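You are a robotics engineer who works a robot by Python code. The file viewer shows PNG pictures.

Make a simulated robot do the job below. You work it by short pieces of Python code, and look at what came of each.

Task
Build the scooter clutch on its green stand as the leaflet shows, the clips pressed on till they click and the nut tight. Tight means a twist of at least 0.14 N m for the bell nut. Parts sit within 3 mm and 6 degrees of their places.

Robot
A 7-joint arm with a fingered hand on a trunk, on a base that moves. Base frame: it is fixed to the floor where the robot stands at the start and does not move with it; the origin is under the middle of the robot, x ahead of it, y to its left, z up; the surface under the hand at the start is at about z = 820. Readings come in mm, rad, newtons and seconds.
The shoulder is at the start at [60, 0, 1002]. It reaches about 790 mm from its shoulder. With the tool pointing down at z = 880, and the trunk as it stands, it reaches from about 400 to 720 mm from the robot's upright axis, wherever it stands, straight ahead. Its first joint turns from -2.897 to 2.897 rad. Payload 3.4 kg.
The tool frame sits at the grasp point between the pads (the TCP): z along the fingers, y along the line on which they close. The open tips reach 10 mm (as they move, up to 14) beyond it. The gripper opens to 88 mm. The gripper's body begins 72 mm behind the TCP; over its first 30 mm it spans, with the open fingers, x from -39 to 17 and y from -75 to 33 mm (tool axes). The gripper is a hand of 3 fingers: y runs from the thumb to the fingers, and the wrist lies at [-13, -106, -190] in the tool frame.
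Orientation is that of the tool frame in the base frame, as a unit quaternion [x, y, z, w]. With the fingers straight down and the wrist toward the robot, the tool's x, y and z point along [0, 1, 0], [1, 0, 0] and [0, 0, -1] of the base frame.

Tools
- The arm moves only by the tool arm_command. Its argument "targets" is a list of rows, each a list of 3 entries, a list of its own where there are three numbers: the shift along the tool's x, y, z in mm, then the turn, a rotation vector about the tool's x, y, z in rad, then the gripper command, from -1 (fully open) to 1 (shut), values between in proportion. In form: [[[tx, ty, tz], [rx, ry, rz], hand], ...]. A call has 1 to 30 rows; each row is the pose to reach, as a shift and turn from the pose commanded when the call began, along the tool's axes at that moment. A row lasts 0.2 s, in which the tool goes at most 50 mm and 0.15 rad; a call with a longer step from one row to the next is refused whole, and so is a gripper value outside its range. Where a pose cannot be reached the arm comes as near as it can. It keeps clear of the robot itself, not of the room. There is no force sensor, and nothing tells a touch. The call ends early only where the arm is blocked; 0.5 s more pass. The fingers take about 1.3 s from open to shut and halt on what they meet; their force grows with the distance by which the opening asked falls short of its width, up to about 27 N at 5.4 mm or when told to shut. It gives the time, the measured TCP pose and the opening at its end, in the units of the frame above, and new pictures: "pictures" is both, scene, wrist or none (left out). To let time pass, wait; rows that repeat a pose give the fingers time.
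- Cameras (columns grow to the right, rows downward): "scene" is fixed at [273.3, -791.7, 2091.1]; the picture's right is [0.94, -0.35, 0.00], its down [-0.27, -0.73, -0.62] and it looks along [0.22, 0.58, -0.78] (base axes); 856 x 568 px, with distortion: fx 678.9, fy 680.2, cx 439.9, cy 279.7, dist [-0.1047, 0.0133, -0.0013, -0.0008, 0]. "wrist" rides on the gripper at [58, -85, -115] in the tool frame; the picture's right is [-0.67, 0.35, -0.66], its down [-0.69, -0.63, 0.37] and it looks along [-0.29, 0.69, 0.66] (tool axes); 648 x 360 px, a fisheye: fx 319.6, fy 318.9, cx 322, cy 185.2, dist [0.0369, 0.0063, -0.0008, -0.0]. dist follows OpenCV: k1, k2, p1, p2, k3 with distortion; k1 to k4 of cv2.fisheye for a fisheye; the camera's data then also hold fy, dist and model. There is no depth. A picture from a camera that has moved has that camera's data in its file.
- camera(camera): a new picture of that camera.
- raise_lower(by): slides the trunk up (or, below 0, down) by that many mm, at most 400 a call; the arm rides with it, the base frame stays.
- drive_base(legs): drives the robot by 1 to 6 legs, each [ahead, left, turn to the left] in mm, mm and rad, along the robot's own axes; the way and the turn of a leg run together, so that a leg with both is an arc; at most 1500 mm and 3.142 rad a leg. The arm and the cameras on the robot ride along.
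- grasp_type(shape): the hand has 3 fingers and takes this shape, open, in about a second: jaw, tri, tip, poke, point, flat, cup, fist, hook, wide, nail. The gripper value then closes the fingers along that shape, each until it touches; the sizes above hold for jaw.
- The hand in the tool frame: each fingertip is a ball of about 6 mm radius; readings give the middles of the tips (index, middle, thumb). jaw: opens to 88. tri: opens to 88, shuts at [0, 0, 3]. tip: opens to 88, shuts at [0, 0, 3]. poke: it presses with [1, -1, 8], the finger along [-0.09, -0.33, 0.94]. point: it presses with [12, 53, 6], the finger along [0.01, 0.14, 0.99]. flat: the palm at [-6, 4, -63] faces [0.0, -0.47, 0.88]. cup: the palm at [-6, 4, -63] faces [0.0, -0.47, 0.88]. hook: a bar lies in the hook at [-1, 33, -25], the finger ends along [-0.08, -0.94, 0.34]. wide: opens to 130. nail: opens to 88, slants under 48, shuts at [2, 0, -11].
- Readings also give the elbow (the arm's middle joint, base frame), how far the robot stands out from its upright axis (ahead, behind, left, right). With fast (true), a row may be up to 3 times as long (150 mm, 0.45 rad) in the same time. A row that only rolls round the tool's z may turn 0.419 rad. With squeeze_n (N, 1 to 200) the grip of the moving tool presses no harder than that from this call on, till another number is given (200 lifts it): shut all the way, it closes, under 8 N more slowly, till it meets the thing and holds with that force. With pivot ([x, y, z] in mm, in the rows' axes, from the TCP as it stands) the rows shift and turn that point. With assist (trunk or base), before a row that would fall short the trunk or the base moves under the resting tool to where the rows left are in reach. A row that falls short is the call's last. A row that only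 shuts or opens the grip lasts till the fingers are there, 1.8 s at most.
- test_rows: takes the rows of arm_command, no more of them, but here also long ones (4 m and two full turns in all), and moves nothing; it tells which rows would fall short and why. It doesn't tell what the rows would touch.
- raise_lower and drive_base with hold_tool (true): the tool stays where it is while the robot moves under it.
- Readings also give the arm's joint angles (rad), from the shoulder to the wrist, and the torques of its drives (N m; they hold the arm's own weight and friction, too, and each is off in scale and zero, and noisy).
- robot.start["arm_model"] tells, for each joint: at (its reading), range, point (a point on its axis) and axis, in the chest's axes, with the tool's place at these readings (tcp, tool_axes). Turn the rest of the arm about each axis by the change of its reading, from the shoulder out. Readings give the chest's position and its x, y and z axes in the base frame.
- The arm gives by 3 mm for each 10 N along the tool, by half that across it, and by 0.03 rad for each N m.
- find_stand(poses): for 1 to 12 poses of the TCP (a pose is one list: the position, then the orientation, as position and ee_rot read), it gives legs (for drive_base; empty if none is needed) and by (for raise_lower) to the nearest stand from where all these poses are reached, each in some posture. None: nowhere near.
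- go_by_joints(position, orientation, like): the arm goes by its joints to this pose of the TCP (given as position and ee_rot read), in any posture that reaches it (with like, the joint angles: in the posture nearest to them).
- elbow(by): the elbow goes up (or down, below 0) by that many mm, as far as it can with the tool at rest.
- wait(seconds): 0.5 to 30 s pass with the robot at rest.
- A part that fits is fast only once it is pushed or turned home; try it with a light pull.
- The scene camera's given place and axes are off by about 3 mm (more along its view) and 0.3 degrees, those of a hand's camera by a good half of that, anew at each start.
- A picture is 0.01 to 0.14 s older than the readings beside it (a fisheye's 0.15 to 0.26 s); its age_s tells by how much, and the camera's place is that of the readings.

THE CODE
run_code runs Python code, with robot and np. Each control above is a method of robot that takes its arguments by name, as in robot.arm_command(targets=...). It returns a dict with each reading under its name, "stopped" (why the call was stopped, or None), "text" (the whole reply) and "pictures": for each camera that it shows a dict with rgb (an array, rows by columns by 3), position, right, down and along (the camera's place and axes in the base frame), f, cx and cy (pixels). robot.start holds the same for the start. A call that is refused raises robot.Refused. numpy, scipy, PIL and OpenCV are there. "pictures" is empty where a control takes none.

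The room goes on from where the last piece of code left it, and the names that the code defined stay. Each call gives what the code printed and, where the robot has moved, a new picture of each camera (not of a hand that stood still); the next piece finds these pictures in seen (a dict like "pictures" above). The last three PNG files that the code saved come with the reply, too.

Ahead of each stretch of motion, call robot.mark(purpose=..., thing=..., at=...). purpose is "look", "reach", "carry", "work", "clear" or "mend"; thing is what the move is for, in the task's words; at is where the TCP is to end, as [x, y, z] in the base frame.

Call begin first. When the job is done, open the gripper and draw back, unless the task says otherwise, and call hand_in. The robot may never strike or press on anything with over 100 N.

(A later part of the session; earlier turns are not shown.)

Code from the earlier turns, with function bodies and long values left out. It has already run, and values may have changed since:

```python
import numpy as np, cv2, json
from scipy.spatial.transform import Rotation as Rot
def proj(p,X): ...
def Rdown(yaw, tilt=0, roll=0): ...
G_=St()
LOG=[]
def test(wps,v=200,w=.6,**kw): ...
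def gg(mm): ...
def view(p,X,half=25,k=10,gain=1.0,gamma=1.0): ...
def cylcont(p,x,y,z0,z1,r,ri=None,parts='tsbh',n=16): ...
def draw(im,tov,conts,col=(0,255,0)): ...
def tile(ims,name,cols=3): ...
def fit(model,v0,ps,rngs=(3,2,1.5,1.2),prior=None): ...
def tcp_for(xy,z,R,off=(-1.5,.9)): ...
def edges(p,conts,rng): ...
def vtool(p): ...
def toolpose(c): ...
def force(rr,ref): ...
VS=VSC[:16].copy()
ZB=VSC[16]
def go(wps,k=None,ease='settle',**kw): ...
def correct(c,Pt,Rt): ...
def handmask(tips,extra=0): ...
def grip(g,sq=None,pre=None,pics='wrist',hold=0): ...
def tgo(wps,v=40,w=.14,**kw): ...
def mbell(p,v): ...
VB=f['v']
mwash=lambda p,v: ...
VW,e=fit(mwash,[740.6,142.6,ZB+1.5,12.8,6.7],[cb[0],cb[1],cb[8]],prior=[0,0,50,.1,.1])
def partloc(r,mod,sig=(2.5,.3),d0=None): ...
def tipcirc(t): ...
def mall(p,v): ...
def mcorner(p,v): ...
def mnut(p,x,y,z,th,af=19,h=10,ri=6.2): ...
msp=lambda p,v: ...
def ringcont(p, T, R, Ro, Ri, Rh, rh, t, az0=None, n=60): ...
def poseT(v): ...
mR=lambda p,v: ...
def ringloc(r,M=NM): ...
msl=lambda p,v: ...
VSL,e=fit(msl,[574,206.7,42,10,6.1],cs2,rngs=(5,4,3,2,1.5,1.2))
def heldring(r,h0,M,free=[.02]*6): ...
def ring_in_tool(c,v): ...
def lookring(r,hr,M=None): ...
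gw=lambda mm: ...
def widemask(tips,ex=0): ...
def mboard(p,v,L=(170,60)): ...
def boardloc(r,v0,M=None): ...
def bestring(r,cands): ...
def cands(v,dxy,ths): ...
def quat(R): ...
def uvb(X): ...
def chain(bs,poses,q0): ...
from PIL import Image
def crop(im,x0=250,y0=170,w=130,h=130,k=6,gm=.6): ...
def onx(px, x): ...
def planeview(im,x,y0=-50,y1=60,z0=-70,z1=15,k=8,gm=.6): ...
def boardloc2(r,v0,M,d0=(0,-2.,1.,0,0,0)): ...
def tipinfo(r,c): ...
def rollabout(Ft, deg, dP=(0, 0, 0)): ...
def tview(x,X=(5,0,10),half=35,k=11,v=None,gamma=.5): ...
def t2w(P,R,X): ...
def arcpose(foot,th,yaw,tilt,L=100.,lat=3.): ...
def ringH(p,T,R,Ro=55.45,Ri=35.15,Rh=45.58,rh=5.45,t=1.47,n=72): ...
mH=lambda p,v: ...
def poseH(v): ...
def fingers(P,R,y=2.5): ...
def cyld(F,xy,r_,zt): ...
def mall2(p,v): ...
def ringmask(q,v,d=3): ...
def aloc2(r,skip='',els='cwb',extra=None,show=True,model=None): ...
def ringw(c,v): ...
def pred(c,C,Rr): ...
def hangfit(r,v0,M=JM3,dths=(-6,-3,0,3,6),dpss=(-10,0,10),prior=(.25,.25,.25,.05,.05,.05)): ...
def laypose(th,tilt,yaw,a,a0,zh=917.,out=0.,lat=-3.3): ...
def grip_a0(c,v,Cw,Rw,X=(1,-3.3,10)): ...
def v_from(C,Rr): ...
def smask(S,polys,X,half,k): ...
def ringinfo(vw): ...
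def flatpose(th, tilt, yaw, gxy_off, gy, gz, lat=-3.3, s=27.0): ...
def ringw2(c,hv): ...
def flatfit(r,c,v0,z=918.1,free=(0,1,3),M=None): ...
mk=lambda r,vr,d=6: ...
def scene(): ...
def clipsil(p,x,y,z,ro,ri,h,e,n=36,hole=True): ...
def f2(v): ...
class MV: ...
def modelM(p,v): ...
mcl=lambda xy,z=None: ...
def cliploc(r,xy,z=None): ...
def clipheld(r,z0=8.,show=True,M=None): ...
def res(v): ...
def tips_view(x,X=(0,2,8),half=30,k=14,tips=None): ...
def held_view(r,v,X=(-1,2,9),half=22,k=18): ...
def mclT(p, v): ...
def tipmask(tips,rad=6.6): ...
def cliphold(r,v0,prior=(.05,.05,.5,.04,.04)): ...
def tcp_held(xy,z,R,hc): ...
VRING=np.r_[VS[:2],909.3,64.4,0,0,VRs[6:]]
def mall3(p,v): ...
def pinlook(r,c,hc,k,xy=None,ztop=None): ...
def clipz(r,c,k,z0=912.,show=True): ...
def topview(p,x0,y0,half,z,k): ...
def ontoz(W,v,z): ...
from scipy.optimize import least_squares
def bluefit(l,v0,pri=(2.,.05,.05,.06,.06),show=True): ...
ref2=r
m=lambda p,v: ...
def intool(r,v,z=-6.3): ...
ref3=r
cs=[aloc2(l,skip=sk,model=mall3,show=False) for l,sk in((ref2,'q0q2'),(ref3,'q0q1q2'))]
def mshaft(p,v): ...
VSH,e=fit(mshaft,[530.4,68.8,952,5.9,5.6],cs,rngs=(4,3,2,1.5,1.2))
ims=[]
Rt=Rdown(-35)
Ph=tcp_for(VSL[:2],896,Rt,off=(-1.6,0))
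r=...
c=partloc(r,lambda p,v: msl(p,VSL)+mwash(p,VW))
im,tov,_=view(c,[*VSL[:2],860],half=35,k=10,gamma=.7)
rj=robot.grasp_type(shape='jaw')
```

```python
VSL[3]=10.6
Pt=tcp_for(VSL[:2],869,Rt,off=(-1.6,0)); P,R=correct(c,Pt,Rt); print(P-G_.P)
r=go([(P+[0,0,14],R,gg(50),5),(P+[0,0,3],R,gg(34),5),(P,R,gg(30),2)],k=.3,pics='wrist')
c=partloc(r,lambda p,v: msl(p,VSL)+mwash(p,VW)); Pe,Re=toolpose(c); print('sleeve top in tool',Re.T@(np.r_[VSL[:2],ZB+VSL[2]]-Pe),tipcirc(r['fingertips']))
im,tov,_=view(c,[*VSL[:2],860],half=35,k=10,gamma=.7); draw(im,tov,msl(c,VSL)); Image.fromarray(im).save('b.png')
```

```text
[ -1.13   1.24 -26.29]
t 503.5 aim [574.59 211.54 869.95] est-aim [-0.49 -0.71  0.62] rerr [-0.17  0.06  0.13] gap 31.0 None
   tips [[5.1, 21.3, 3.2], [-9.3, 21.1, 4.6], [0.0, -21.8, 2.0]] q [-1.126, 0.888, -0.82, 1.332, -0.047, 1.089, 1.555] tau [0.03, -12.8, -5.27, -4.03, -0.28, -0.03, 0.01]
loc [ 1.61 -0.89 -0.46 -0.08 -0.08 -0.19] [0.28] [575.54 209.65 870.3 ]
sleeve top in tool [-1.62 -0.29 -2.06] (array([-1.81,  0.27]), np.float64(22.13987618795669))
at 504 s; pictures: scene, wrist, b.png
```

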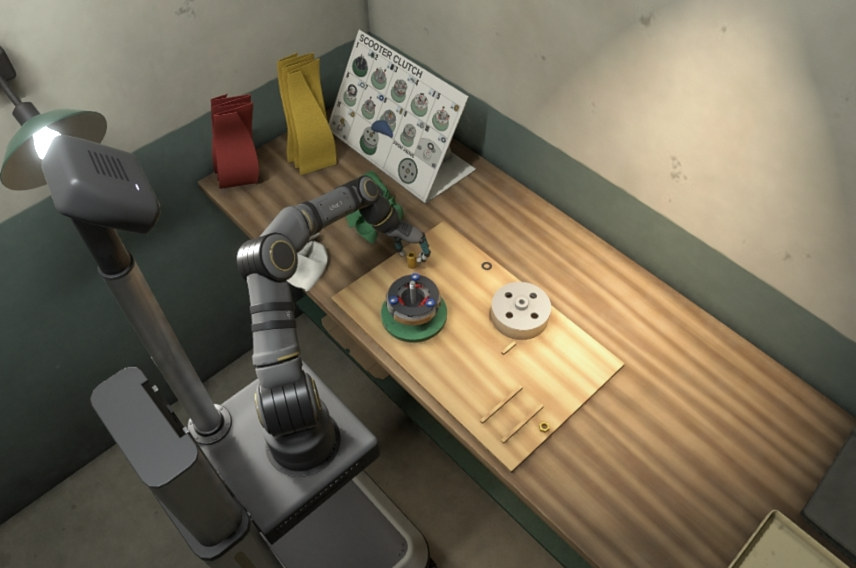

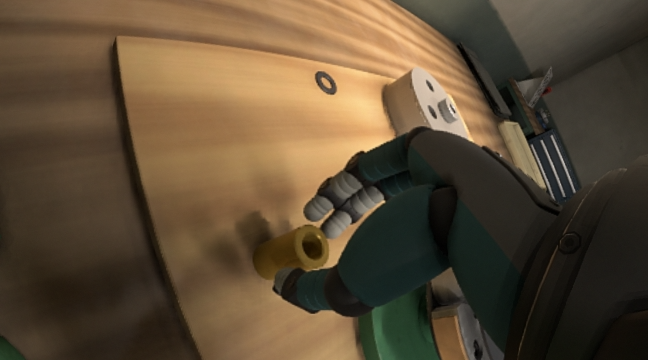

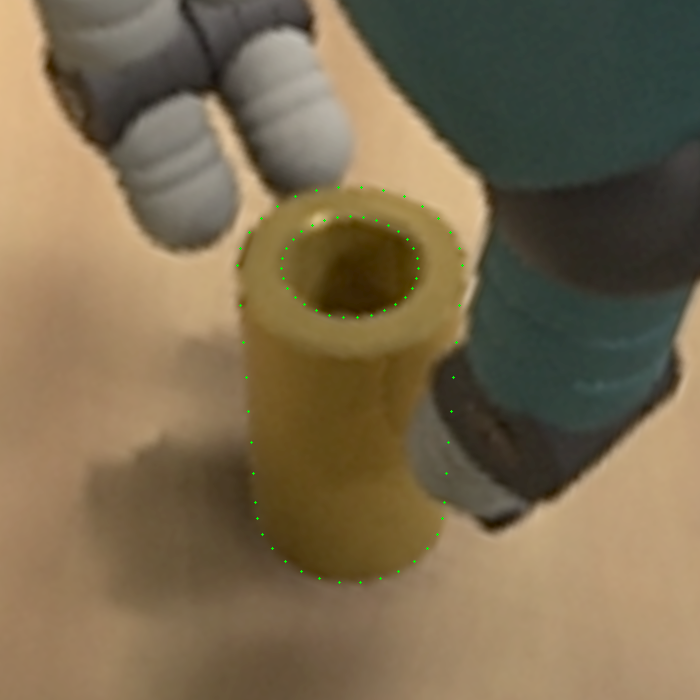

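```python
r=grip(1,sq=10,pre=[0,0,-1.5],hold=1); r1=r
robot.mark(purpose='carry',thing='brass sleeve',at=[530.,69.,918.])
r=go([(G_.P+[0,0,20],G_.R,1,8)],k=.4,pics='wrist')
def mslT(p,v):
    # v: top centre x,y,z in the tool-up frame, tilts about x,y (deg)
    R=Rot.from_rotvec(np.radians([v[3],v[4],0])).as_matrix(); C=np.array(v[:3]); pl={'position':R.T@(p['position']-C)}
    return [X@R.T+C for X in cylcont(pl,0,0,-VSL[2],0,10.6,6.45,parts='tsbh')]
def slhold(r,v0=(0,-1.6,3.5,0,0)):
    q=vtool(r['W']); q['mask']=handmask(r['fingertips'],1)
    v,e=fit(mslT,v0,[q],rngs=(4,3,2,1.5,1.2),prior=[.3,.3,.3,.05,.05])
    R=Rot.from_rotvec(np.radians([v[3],v[4],0])).as_matrix(); b=v[:3]+R@[0,0,-VSL[2]]; print('held top',v,'bottom',b,'e %.2f'%e)
    im,tov,_=view(q,[0,-1.6,-14],half=30,k=13,gamma=.6); draw(im,tov,mslT(q,v)); return v,b,im
v1,b1,i1=slhold(r1); hs,hb,i2=slhold(r); tile([i1,i2],'c.png',2)
```

```text
t 505.3 gap 15.7 tips [[5.1, 11.9, 3.5], [-9.0, 11.6, 2.8], [0.1, -16.0, 2.4]] None
t 506.8 aim [574.44 211.33 888.64] est-aim [ 1.4   0.16 -0.11] rerr [-0.12  0.04  0.09] gap 14.5 None
   tips [[5.3, 10.8, 2.9], [-9.0, 11.1, 4.2], [0.3, -15.5, 1.7]] q [-1.122, 0.862, -0.829, 1.311, -0.056, 1.126, 1.536] tau [-0.09, -13.43, -5.8, -4.34, -0.39, -0.05, -0.03]
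held top [-1.11 -1.92  4.35  0.39  1.52] bottom [ -2.15  -1.65 -34.72] e 0.00
held top [-1.83 -2.37  4.98  3.15  0.46] bottom [ -2.15  -0.22 -34.04] e 0.00
at 507 s; pictures: scene, wrist, c.png
```

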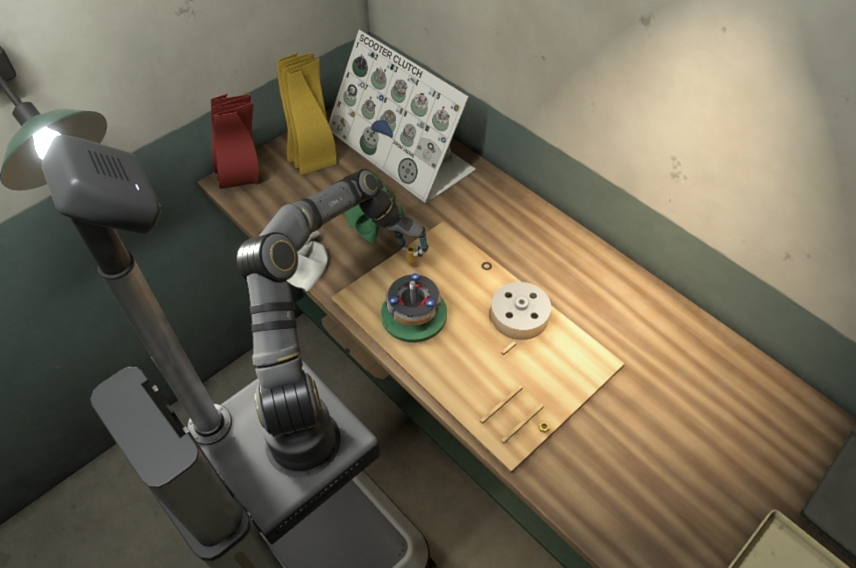

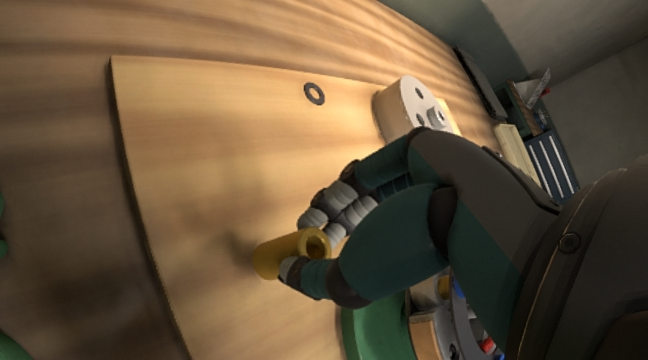

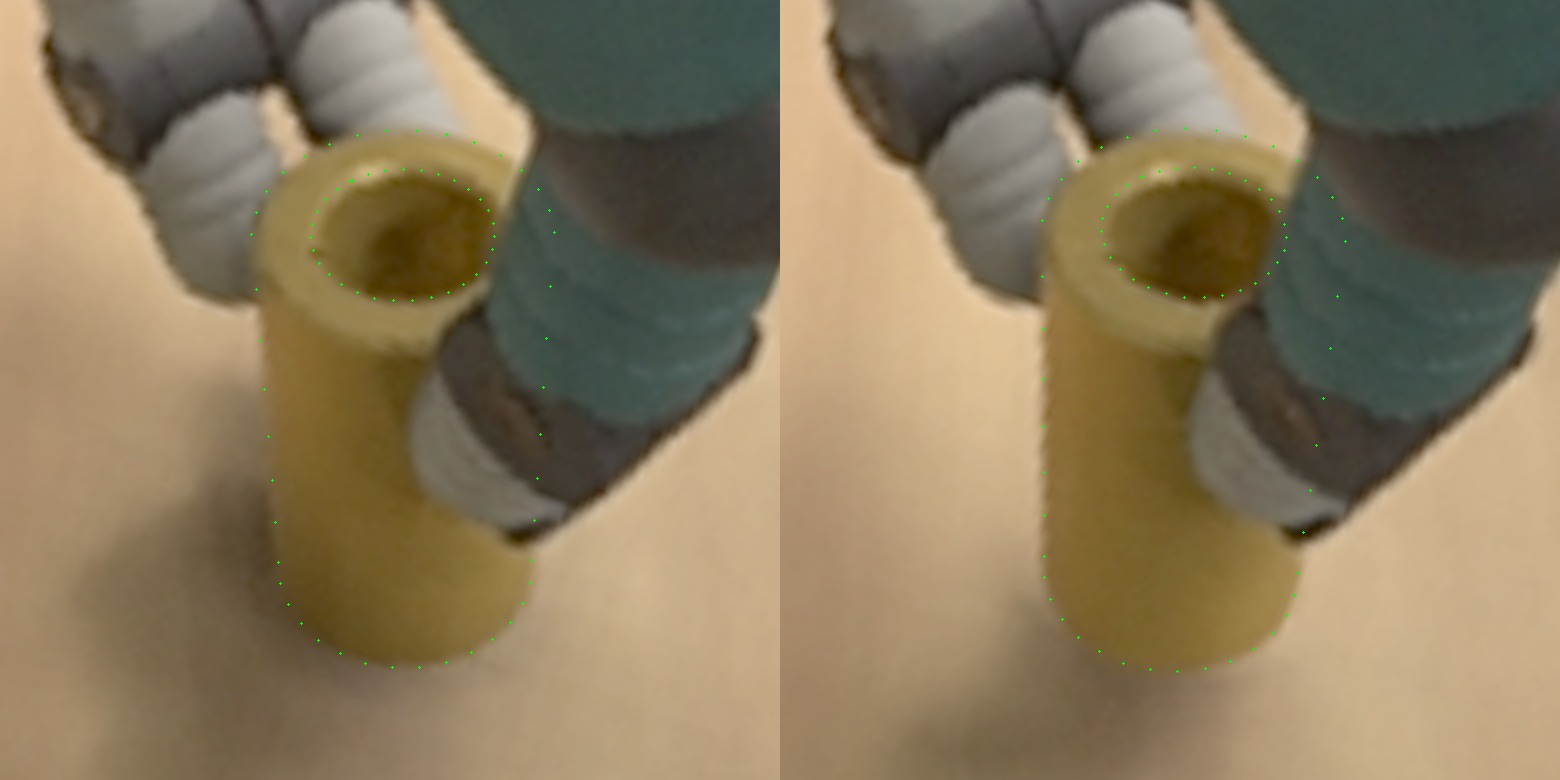

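```python
SH=VSH[:2].copy(); ZSH=952.
def mall4(p,v):
    e=p.get('els2','wb'); c=mR(p,VRING)[:2]
    if 'w' in e: c+=mwash(p,VW)
    if 'b' in e: c+=mbell(p,VB)
    if 's' in e: c+=mshaft(p,VSH)
    return c
Pt=np.r_[SH,ZSH+7]-t2w(np.zeros(3),Rt,hb)-[1.5,.3,-1.2]
r=tgo([(G_.P+[-5,-20,55],Rt,1,28),(Pt+[15,50,0],Rt,1,32),(Pt,Rt,1,20)],v=32)
hs,hb,i2=slhold(r,hs); Image.fromarray(i2).save('c.png')
def polymask(W,X,dil=3):
    m=np.zeros((360,648),np.uint8); cv2.fillConvexPoly(m,cv2.convexHull(proj(W,X).astype(np.int32)),1); return cv2.dilate(m,np.ones((2*dil+1,)*2,np.uint8))
q=vtool(r['W']); ms=polymask(q,np.vstack(mslT(q,hs)))
c=aloc2(r,els='wbs',extra=ms,model=mall4); refp=r
print('bottom - shaft top',t2w(*toolpose(c),hb)-np.r_[SH,ZSH])
```

```text
t 509.3 aim [530.38  67.82 994.24] est-aim [-1.13  0.85 -0.25] rerr [0.2  0.11 0.03] gap 15.3 None
   tips [[6.1, 11.4, 2.0], [-9.3, 10.8, 3.4], [0.3, -15.5, 1.7]] q [-1.709, 0.11, -1.262, 1.895, -0.579, 1.194, 1.674] tau [-0.67, -3.07, -1.53, -5.13, -0.47, -0.01, 0.06]
held top [-2.19 -2.11  5.22  0.77 -0.73] bottom [ -1.69  -1.59 -33.86] e 0.00
loc [ 0.08  3.89 -1.39 -0.24 -0.36 -0.46] [0.23] [529.28  71.78 993.24]
bottom - shaft top [-2.83  2.3   7.37]
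at 509 s; pictures: scene, wrist, c.png, a.png
```

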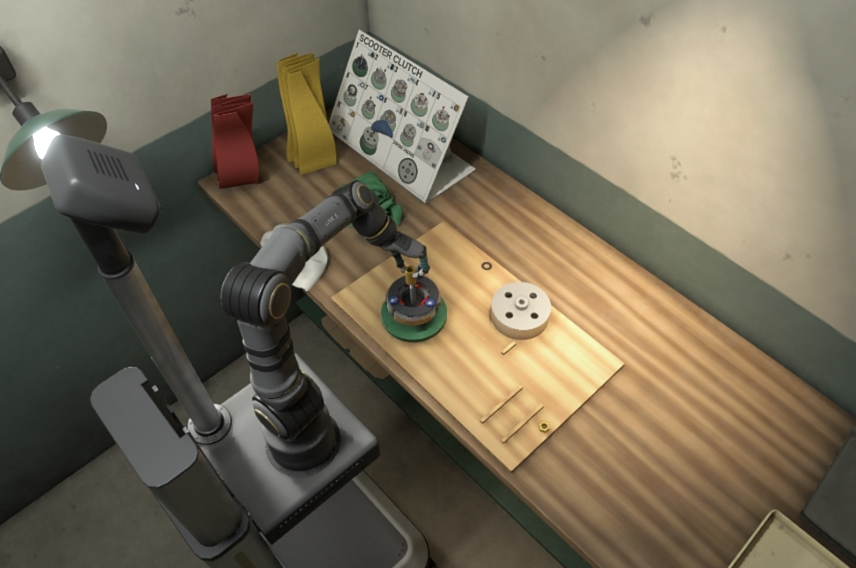

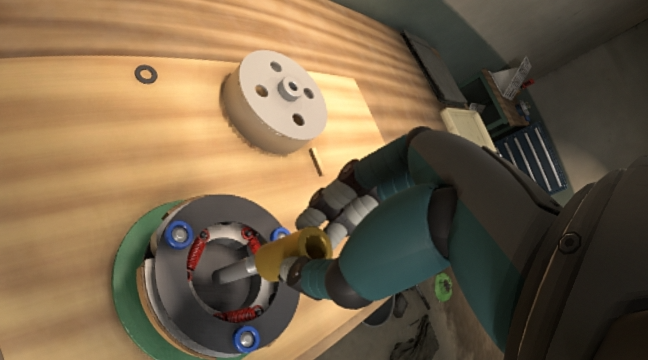

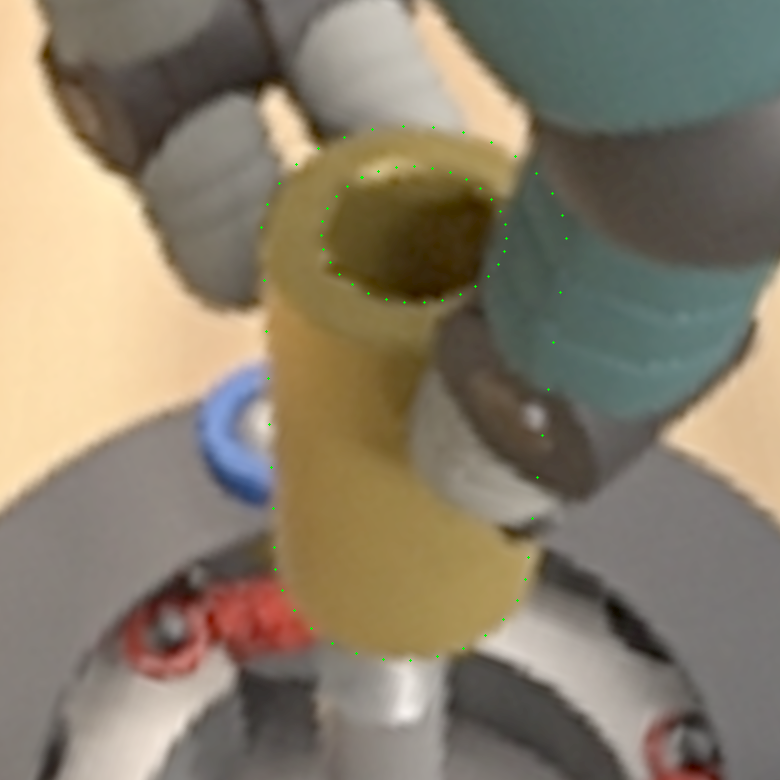

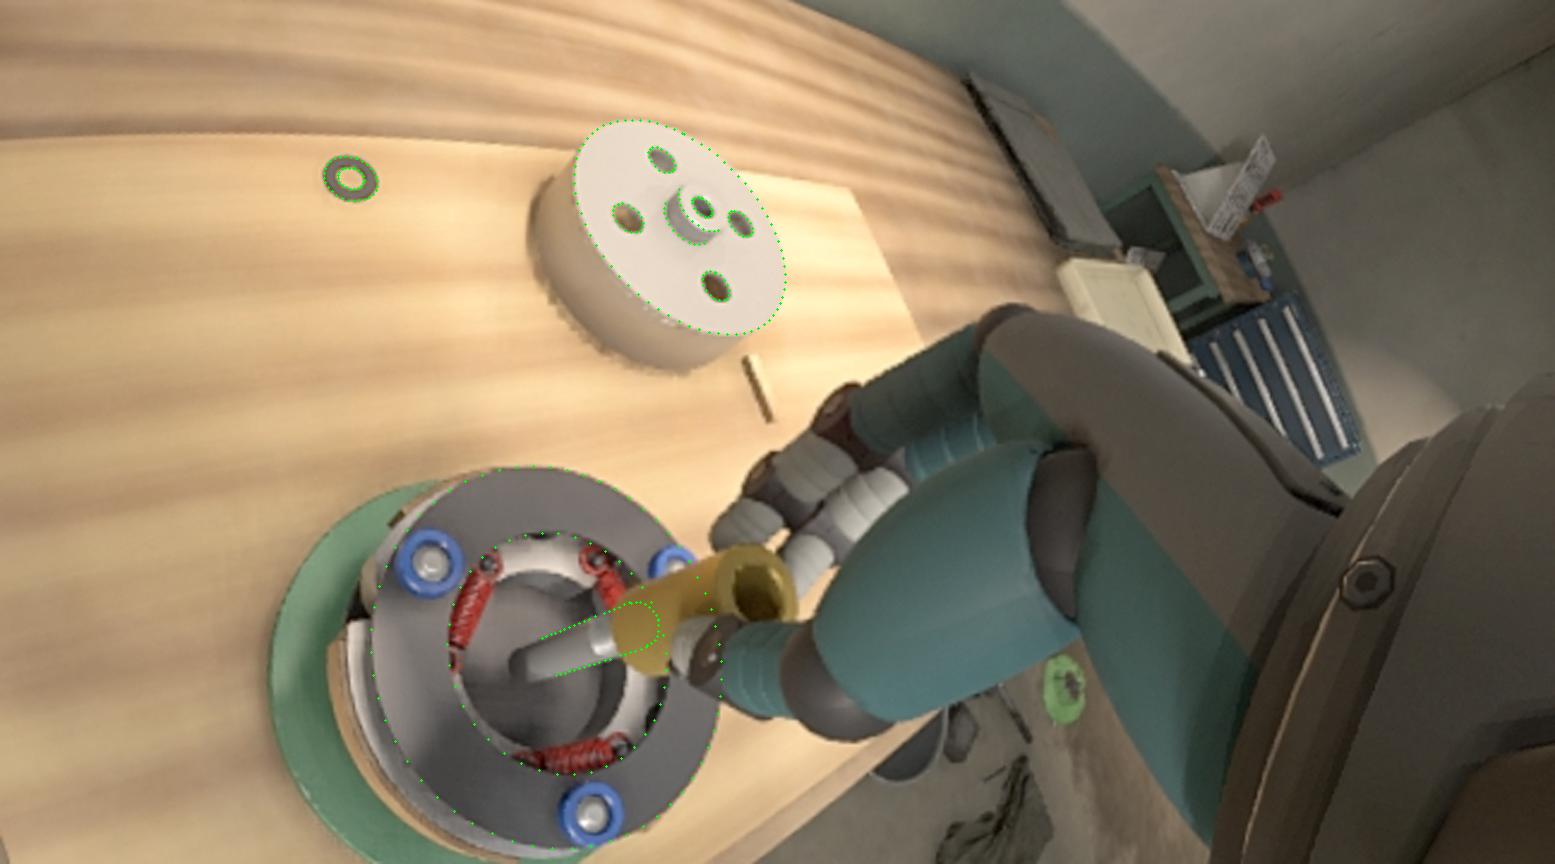

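```python
def overshaft(r,c,hb,Rt,dz):
    return correct(c,np.r_[SH,ZSH+dz]-t2w(np.zeros(3),Rt,hb),Rt)
P,R=overshaft(r,c,hb,Rt,1.2); print(P-G_.P)
r=go([(P+[0,0,2.5],R,1,3),(P,R,1,2)],k=.3,pics='wrist')
hs,hb,i2=slhold(r,hs); q=vtool(r['W']); ms=polymask(q,np.vstack(mslT(q,hs)))
c=aloc2(r,els='wbs',extra=ms,model=mall4,show=False); e=t2w(*toolpose(c),hb)-np.r_[SH,ZSH]; print('bottom - shaft top',e,force(r,refp))
im,tov,_=view(c,np.r_[SH,ZSH],half=30,k=13,gamma=.6); draw(im,tov,mshaft(c,VSH)); tile([i2,im],'c.png',2)
```

```text
[ 3.01 -2.28 -6.18]
t 510.5 aim [532.6   66.13 987.89] est-aim [-0.76 -0.45  2.54] rerr [ 0.07 -0.53  0.06] gap 15.3 None
   tips [[6.1, 11.4, 2.0], [-9.3, 10.8, 3.4], [0.3, -15.5, 1.7]] q [-1.703, 0.103, -1.265, 1.915, -0.592, 1.171, 1.672] tau [-0.39, -2.85, -1.29, -5.03, -0.4, -0.05, 0.0]
held top [-2.66 -2.06  5.54  0.64 -1.31] bottom [ -1.76  -1.62 -33.53] e 0.00
loc [ 0.44  2.93 -2.33 -0.32 -0.18 -0.47] [0.25] [531.85  67.66 988.76]
bottom - shaft top [-0.31 -1.87  3.21] [ 0.   -0.07  0.67]
at 511 s; pictures: scene, wrist, c.png
```

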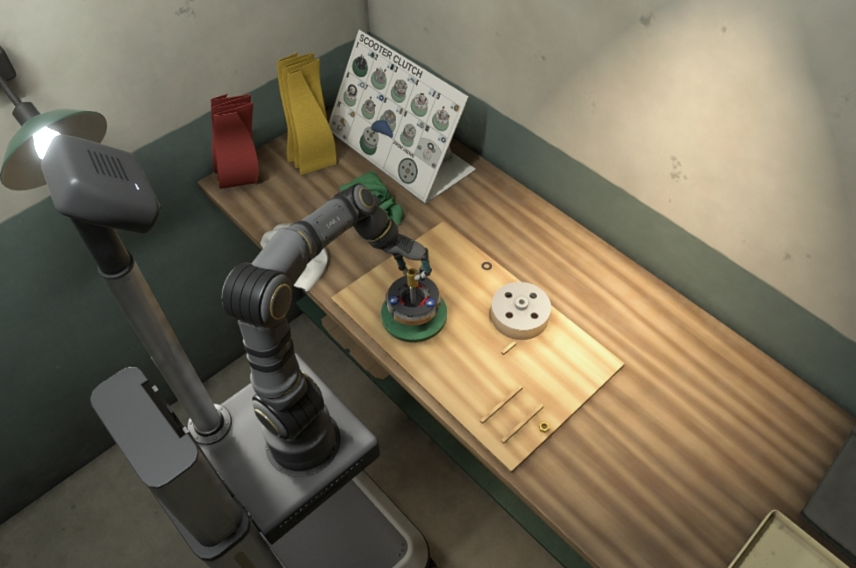

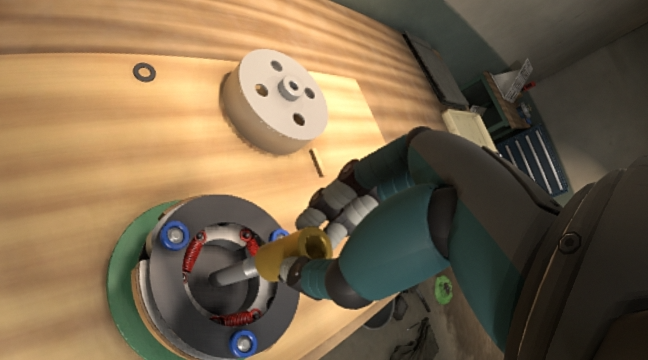

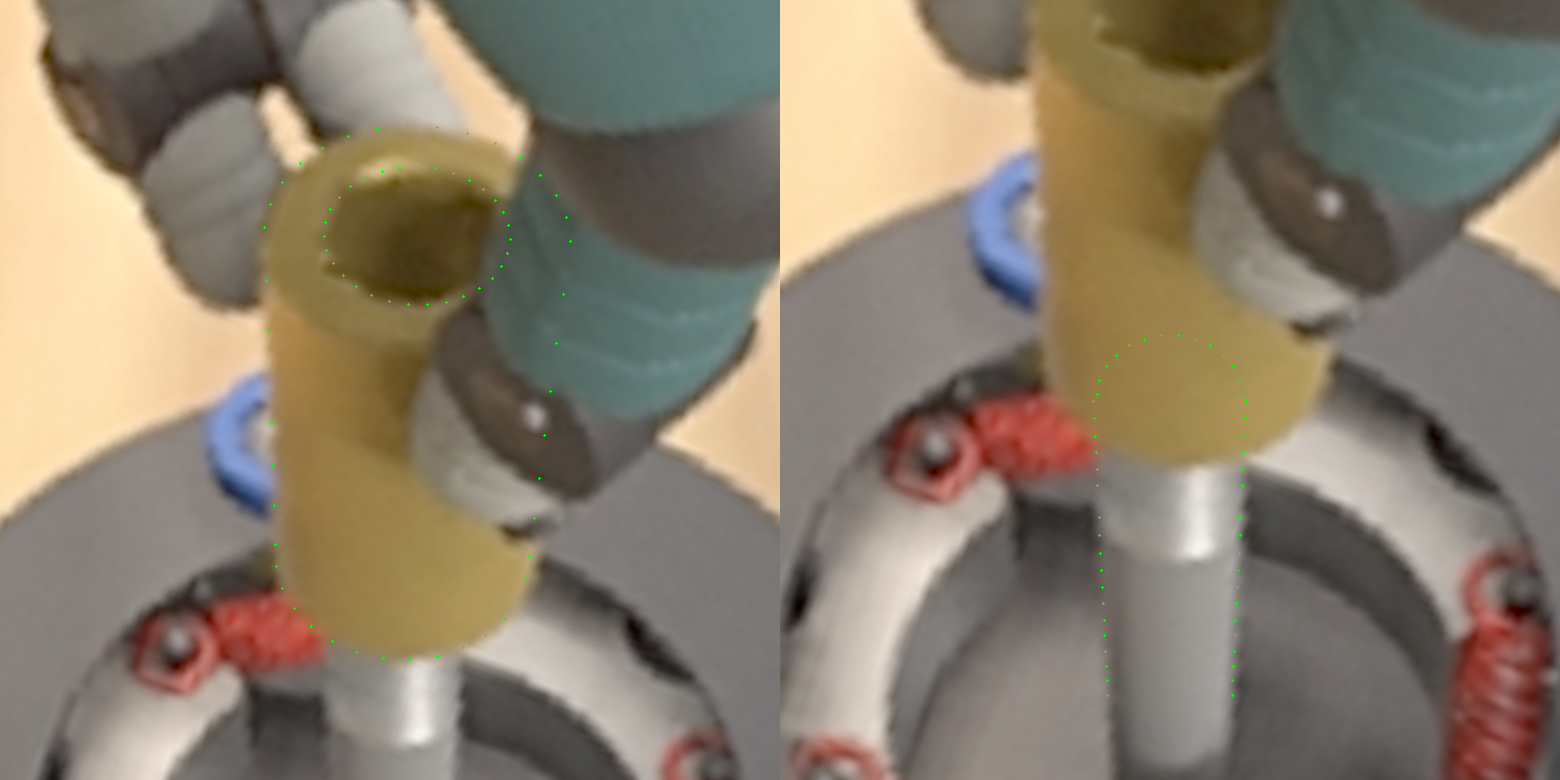

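```python
P,R=overshaft(r,c,hb,Rt,0); P=P+[.4,0,0]; print(P-G_.P)
r=go([(P+[0,0,1],R,1,2),(P+[0,0,-7],R,1,2)],k=0,pics='wrist')
hs,hb2,i2=slhold(r,hs); q=vtool(r['W']); ms=polymask(q,np.vstack(mslT(q,hs)))
c=aloc2(r,els='wbs',extra=ms,model=mall4,show=False); e=t2w(*toolpose(c),hb2)-np.r_[SH,ZSH]; print('bottom - shaft top',e,force(r,refp))
im,tov,_=view(c,np.r_[SH,ZSH],half=30,k=13,gamma=.6); draw(im,tov,mshaft(c,VSH)); tile([i2,im],'c.png',2)
```

```text
[ 0.91  1.82 -3.23]
t 512.5 aim [533.28  67.82 978.42] est-aim [-0.17 -2.84  2.11] rerr [-0.4  -0.27 -0.19] gap 16.0 None
   tips [[5.2, 11.0, 2.8], [-10.5, 12.2, 3.0], [0.8, -13.6, 1.1]] q [-1.655, 0.161, -1.246, 1.915, -0.534, 1.133, 1.635] tau [-0.84, -2.72, -0.36, -2.85, 0.37, -0.33, 0.0]
held top [-4.1  -3.52  7.57  1.   -4.15] bottom [ -1.27  -2.84 -31.4 ] e 0.00
loc [ 0.65  3.57 -1.12 -0.27 -0.17 -0.34] [0.24] [533.51  67.8  979.98]
bottom - shaft top [ 0.75 -3.17 -3.4 ] [-0.38 -1.49  8.4 ]
at 513 s; pictures: scene, wrist, c.png
```

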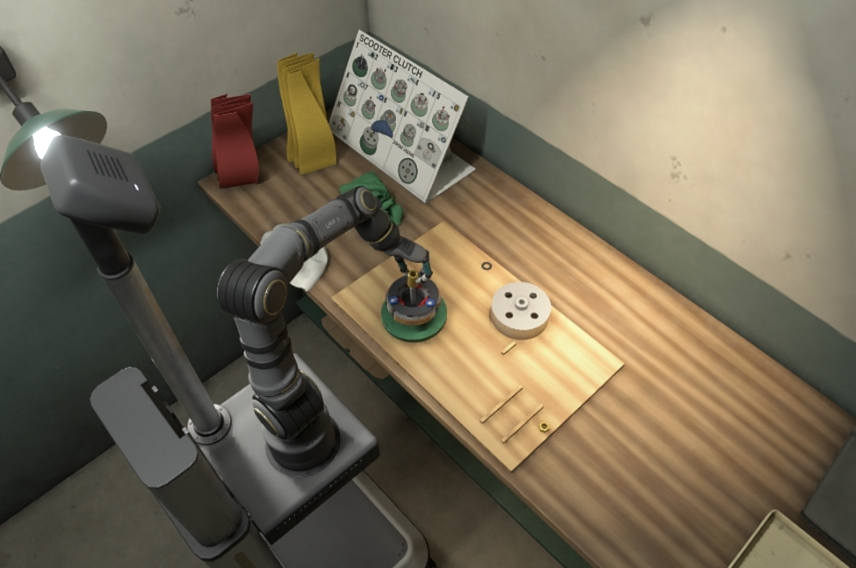

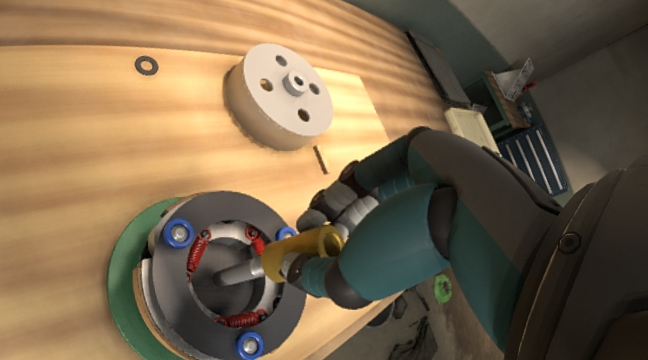

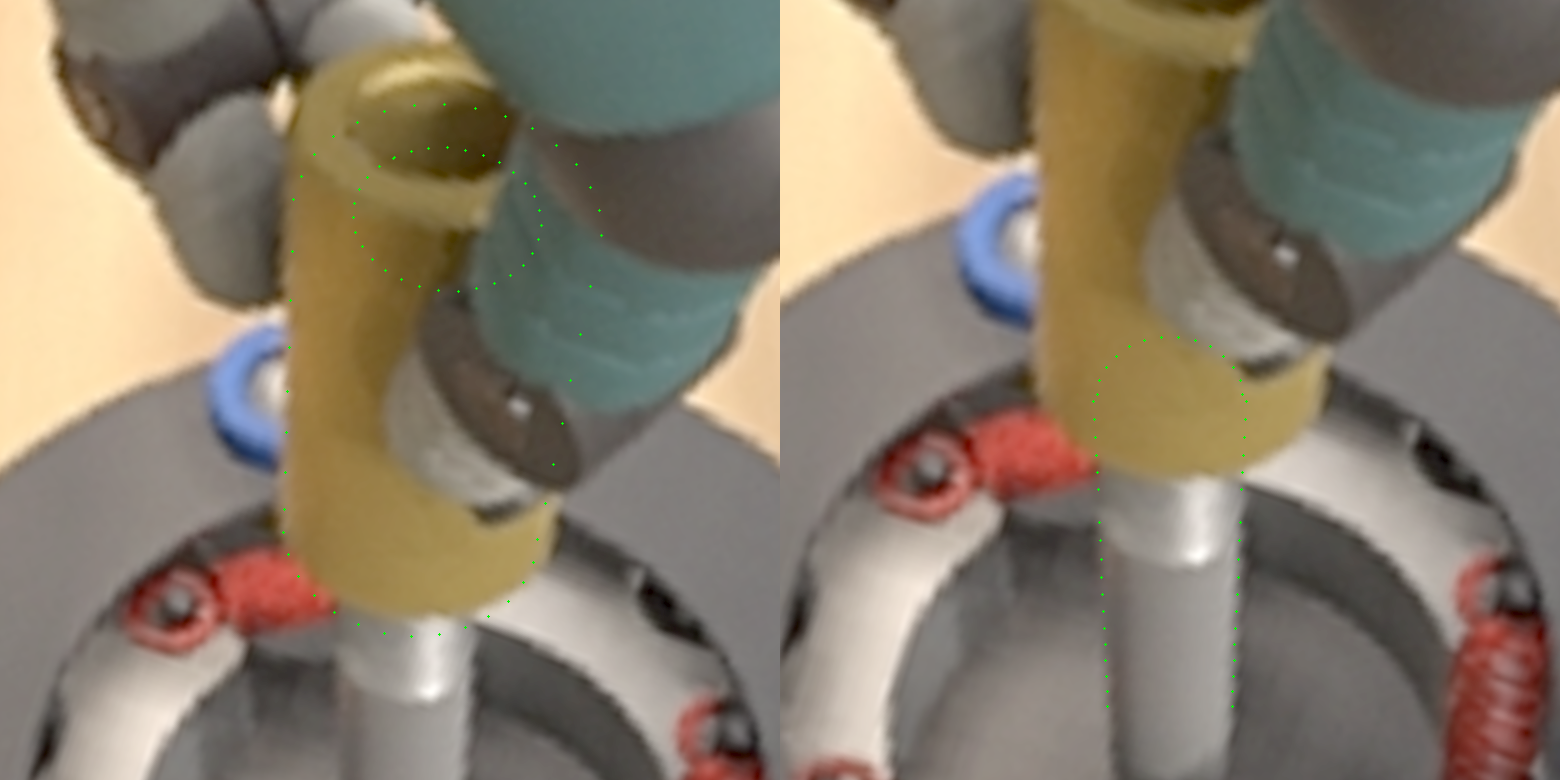

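```python
robot.mark(purpose='mend',thing='brass sleeve: lift it off the shaft tip and centre it again',at=(G_.P+[0,0,5]).round(1).tolist())
r0=r
r=go([(G_.P+[0,0,5],G_.R,1,2.5)],k=0,pics='wrist')
def slhold2(r,starts,prior=[.3,.3,.1,.03,.03]):
    q=vtool(r['W']); q['mask']=handmask(r['fingertips'],0); best=None
    for v0 in starts:
        v,e=fit(mslT,v0,[q],rngs=(4,3,2,1.5,1.2),prior=prior)
        E,N,Wt=edges(q,mslT(q,v),1.5); res=((proj(q,np.vstack(mslT(q,v)))-E)*N).sum(1); sc=(Wt*(abs(res)<.5)).sum()
        if best is None or sc>best[0]: best=(sc,v)
    v=best[1]; R=Rot.from_rotvec(np.radians([v[3],v[4],0])).as_matrix(); b=v[:3]+R@[0,0,-VSL[2]]; print('held top',v,'bottom',b,'sc %.1f'%best[0],'at tips',v[:3]+R@[0,0,-3-v[2]])
    im,tov,_=view(q,[0,-1.6,-8],half=30,k=13,gamma=.6); draw(im,tov,mslT(q,v)); return v,b,im
st=[(-1.5+.25*b_,-2-.25*a_,z_,a_,b_) for z_ in(9,11,13) for a_ in(0,5) for b_ in(0,6)]
v0_,b0_,i1=slhold2(r0,st); hs,hb,i2=slhold2(r,st); tile([i1,i2],'c.png',2)
q=vtool(r['W']); ms=polymask(q,np.vstack(mslT(q,hs)))
c=aloc2(r,els='wbs',extra=ms,model=mall4,show=False); e=t2w(*toolpose(c),hb)-np.r_[SH,ZSH]; print('bottom - shaft top',e,force(r,refp))
```

```text
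t 513.6 aim [533.28  67.82 983.42] est-aim [ 0.73 -0.55 -0.22] rerr [-0.4  -0.01 -0.19] gap 14.6 None
   tips [[4.4, 10.3, 2.6], [-9.7, 10.9, 3.1], [0.5, -15.7, 2.0]] q [-1.655, 0.161, -1.244, 1.908, -0.534, 1.141, 1.634] tau [-0.66, -3.88, -1.96, -4.79, -0.45, -0.04, 0.06]
held top [-2.94 -5.23 18.32  9.63  6.82] bottom [ -7.56   1.29 -19.94] sc 17.1 at tips [-5.46 -1.67 -2.55]
held top [-2.33 -2.35 15.57  3.8   5.17] bottom [ -5.85   0.23 -23.26] sc 14.1 at tips [-4.01 -1.12 -2.88]
loc [-0.25  3.23 -2.8  -0.23 -0.26 -0.3 ] [0.26] [533.77  69.85 980.97]
bottom - shaft top [-1.    4.06  5.71] [-0.56  0.19  1.07]
at 514 s; pictures: scene, wrist, c.png
```

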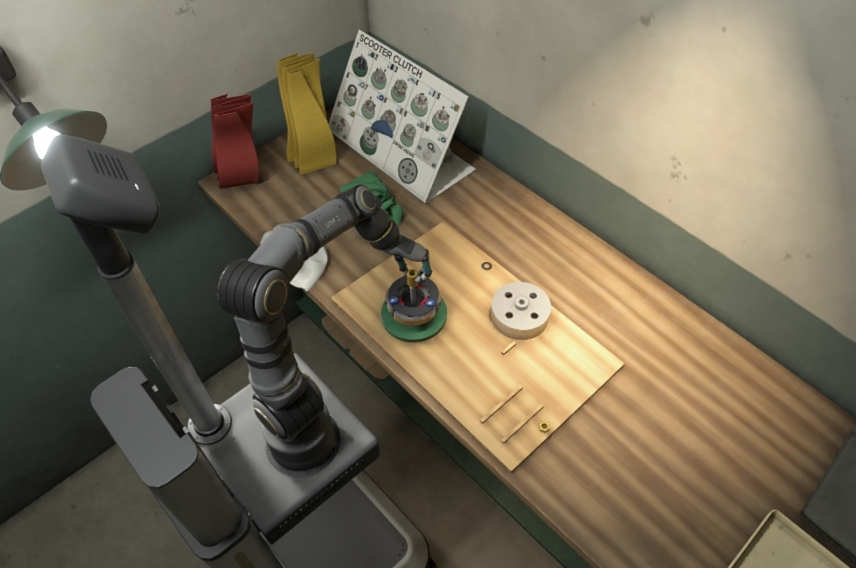

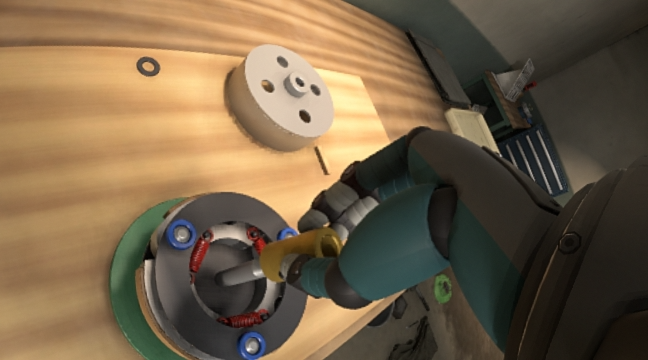

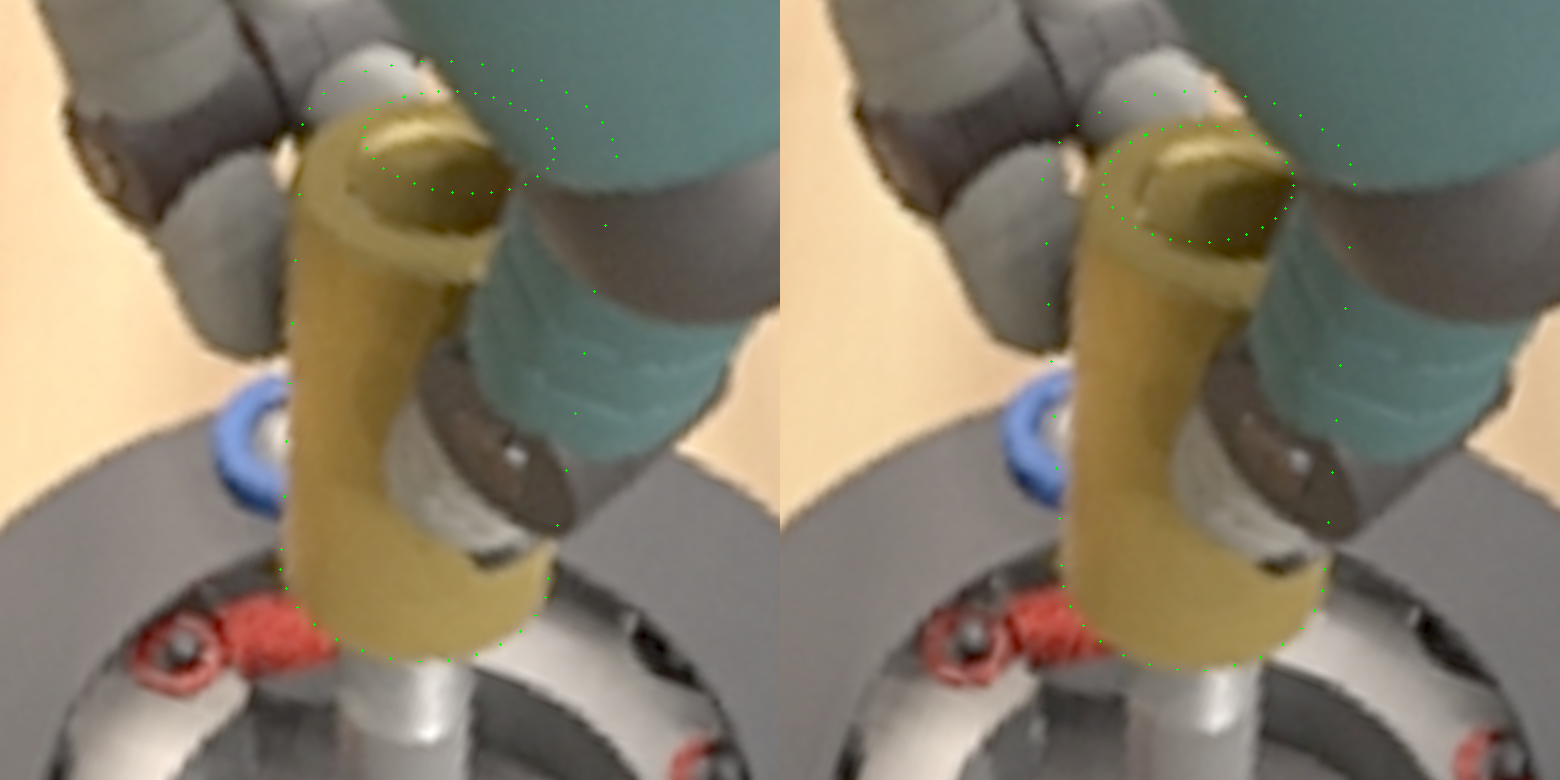

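```python
q=vtool(r['W']); im,tov,_=view(q,[0,-1.6,-8],half=27,k=22,gamma=.7)
for g_ in range(0,1188,100):
    for h_ in range(0,1188,100): cv2.circle(im,(g_,h_),2,(255,0,0),-1)
Image.fromarray(im).save('c.png')
```

```text
at 514 s; pictures: c.png
```

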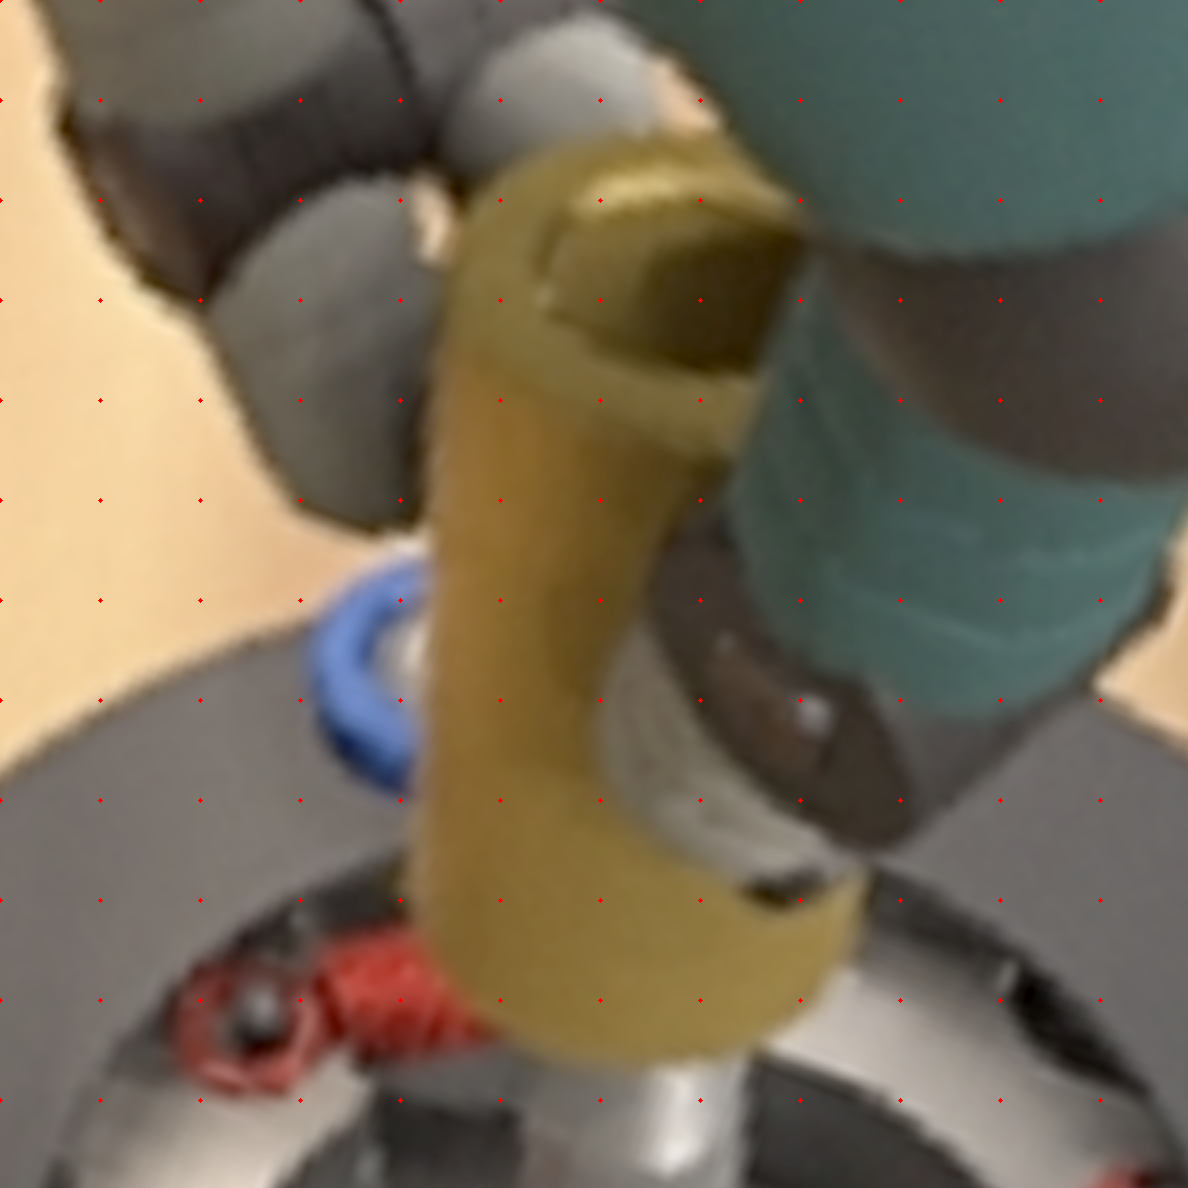

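```python
pts=np.array([(448,280),(470,212),(520,165),(600,136),(690,131),(436,400),(428,550),(420,700),(411,850),(425,950),(490,1025),(560,1057),(640,1066),(740,1053),(820,1000),(860,930),(868,885),(560,322),(640,358),(720,375),(542,270)],float)
def densem(cs_,tov):
    out=[]
    for c_ in cs_:
        u=tov(c_); s=np.linspace(0,len(u)-1,len(u)*30); out.append(np.c_[np.interp(s,np.arange(len(u)),u[:,0]),np.interp(s,np.arange(len(u)),u[:,1])])
    return np.vstack(out)
def res(v):
    R=Rot.from_rotvec(np.radians([v[3],v[4],0])).as_matrix(); m=v[:3]+R@[0,0,-2.6-v[2]]
    return np.r_[np.linalg.norm(pts[:,None]-densem(mslT(q,v),tov)[None],axis=2).min(1)/22,(m[:2]-[-2.,-2.2])*.7]
o=least_squares(res,[-1,-3,9,4,3],x_scale=[1,1,1,2,2],diff_step=1e-2); hs=o.x; print(hs,abs(o.fun).round(2))
Rs=Rot.from_rotvec(np.radians([hs[3],hs[4],0])).as_matrix(); hb=hs[:3]+Rs@[0,0,-VSL[2]]; print('bottom',hb)
im2=im.copy(); draw(im2,tov,mslT(q,hs)); Image.fromarray(im2).resize((800,800)).save('c.png')
print('bottom - shaft top',t2w(*toolpose(c),hb)-np.r_[SH,ZSH],'axis',t2w(np.zeros(3),toolpose(c)[1],Rs@[0,0,1]))
```

```text
[-2.24 -5.28 11.83  6.19  2.86] [0.31 0.37 0.23 0.23 0.32 0.05 0.14 0.23 0.38 0.07 0.02 0.15 0.38 0.17 0.02 0.49 0.51 0.13 0.41 0.16 0.01 0.67 1.07]
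bottom [ -4.18  -1.07 -26.97]
bottom - shaft top [-0.4   2.01  2.02] axis [-0.02 -0.11  0.99]
at 514 s; pictures: c.png
```

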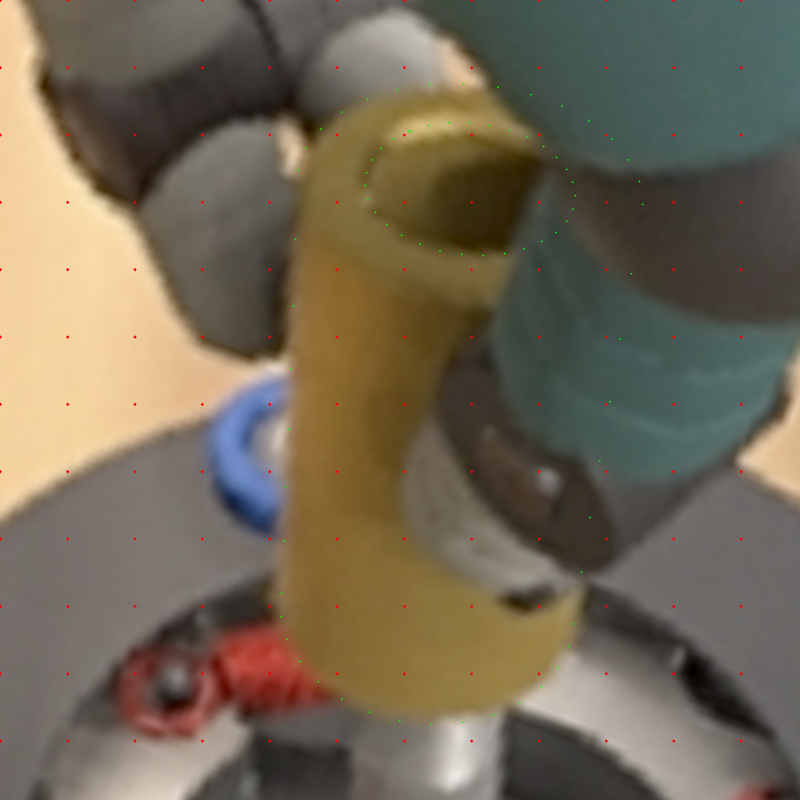

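```python
hb=np.array([-3.8,-1.35,-27.7]); ax=t2w(np.zeros(3),toolpose(c)[1],Rs@[0,0,1])
rv=np.cross(ax,[0,0,1.]); Rt=Rot.from_rotvec(rv*.9).as_matrix()@toolpose(c)[1]
P,R=overshaft(r,c,hb,Rt,2.5); print(P-G_.P)
r=go([(P+[0,0,.8],R,1,2),(P,R,1,2)],w=.05,k=.3,pics='wrist')
def sllook(r,hs,hb):
    q=vtool(r['W']); ms=polymask(q,np.vstack(mslT(q,hs)))
    c=aloc2(r,els='wbs',extra=ms,model=mall4,show=False); e=t2w(*toolpose(c),hb)-np.r_[SH,ZSH]; print('bottom - shaft top',e,force(r,refp))
    im,tov,_=view(c,np.r_[SH,ZSH+8],half=30,k=13,gamma=.6); draw(im,tov,mshaft(c,VSH)+cylcont(c,*SH,ZSH+e[2],ZSH+e[2]+39,10.6,6.45))
    im2,tov,_=view(q,[0,-1.6,-8],half=30,k=13,gamma=.6); draw(im2,tov,mslT(q,hs)); tile([im2,im],'c.png',2); return c,e
c,e=sllook(r,hs,hb)
```

```text
[0.65 1.18 1.1 ]
t 514.9 aim [533.93  69.01 984.53] est-aim [-0.91 -0.62 -0.99] rerr [-0.18 -0.07  0.05] gap 14.7 None
   tips [[4.8, 10.4, 3.8], [-9.0, 11.6, 2.3], [-0.6, -14.5, 1.8]] q [-1.571, 0.279, -1.19, 1.843, -0.463, 1.19, 1.539] tau [-0.15, -4.59, -2.62, -5.12, -0.42, 0.0, -0.05]
loc [ 0.38  2.07 -1.28 -0.03 -0.34 -0.39] [0.26] [533.29  70.17 982.51]
bottom - shaft top [-1.12 -0.65  2.92] [-0.37  0.71  0.47]
at 515 s; pictures: scene, wrist, c.png
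```

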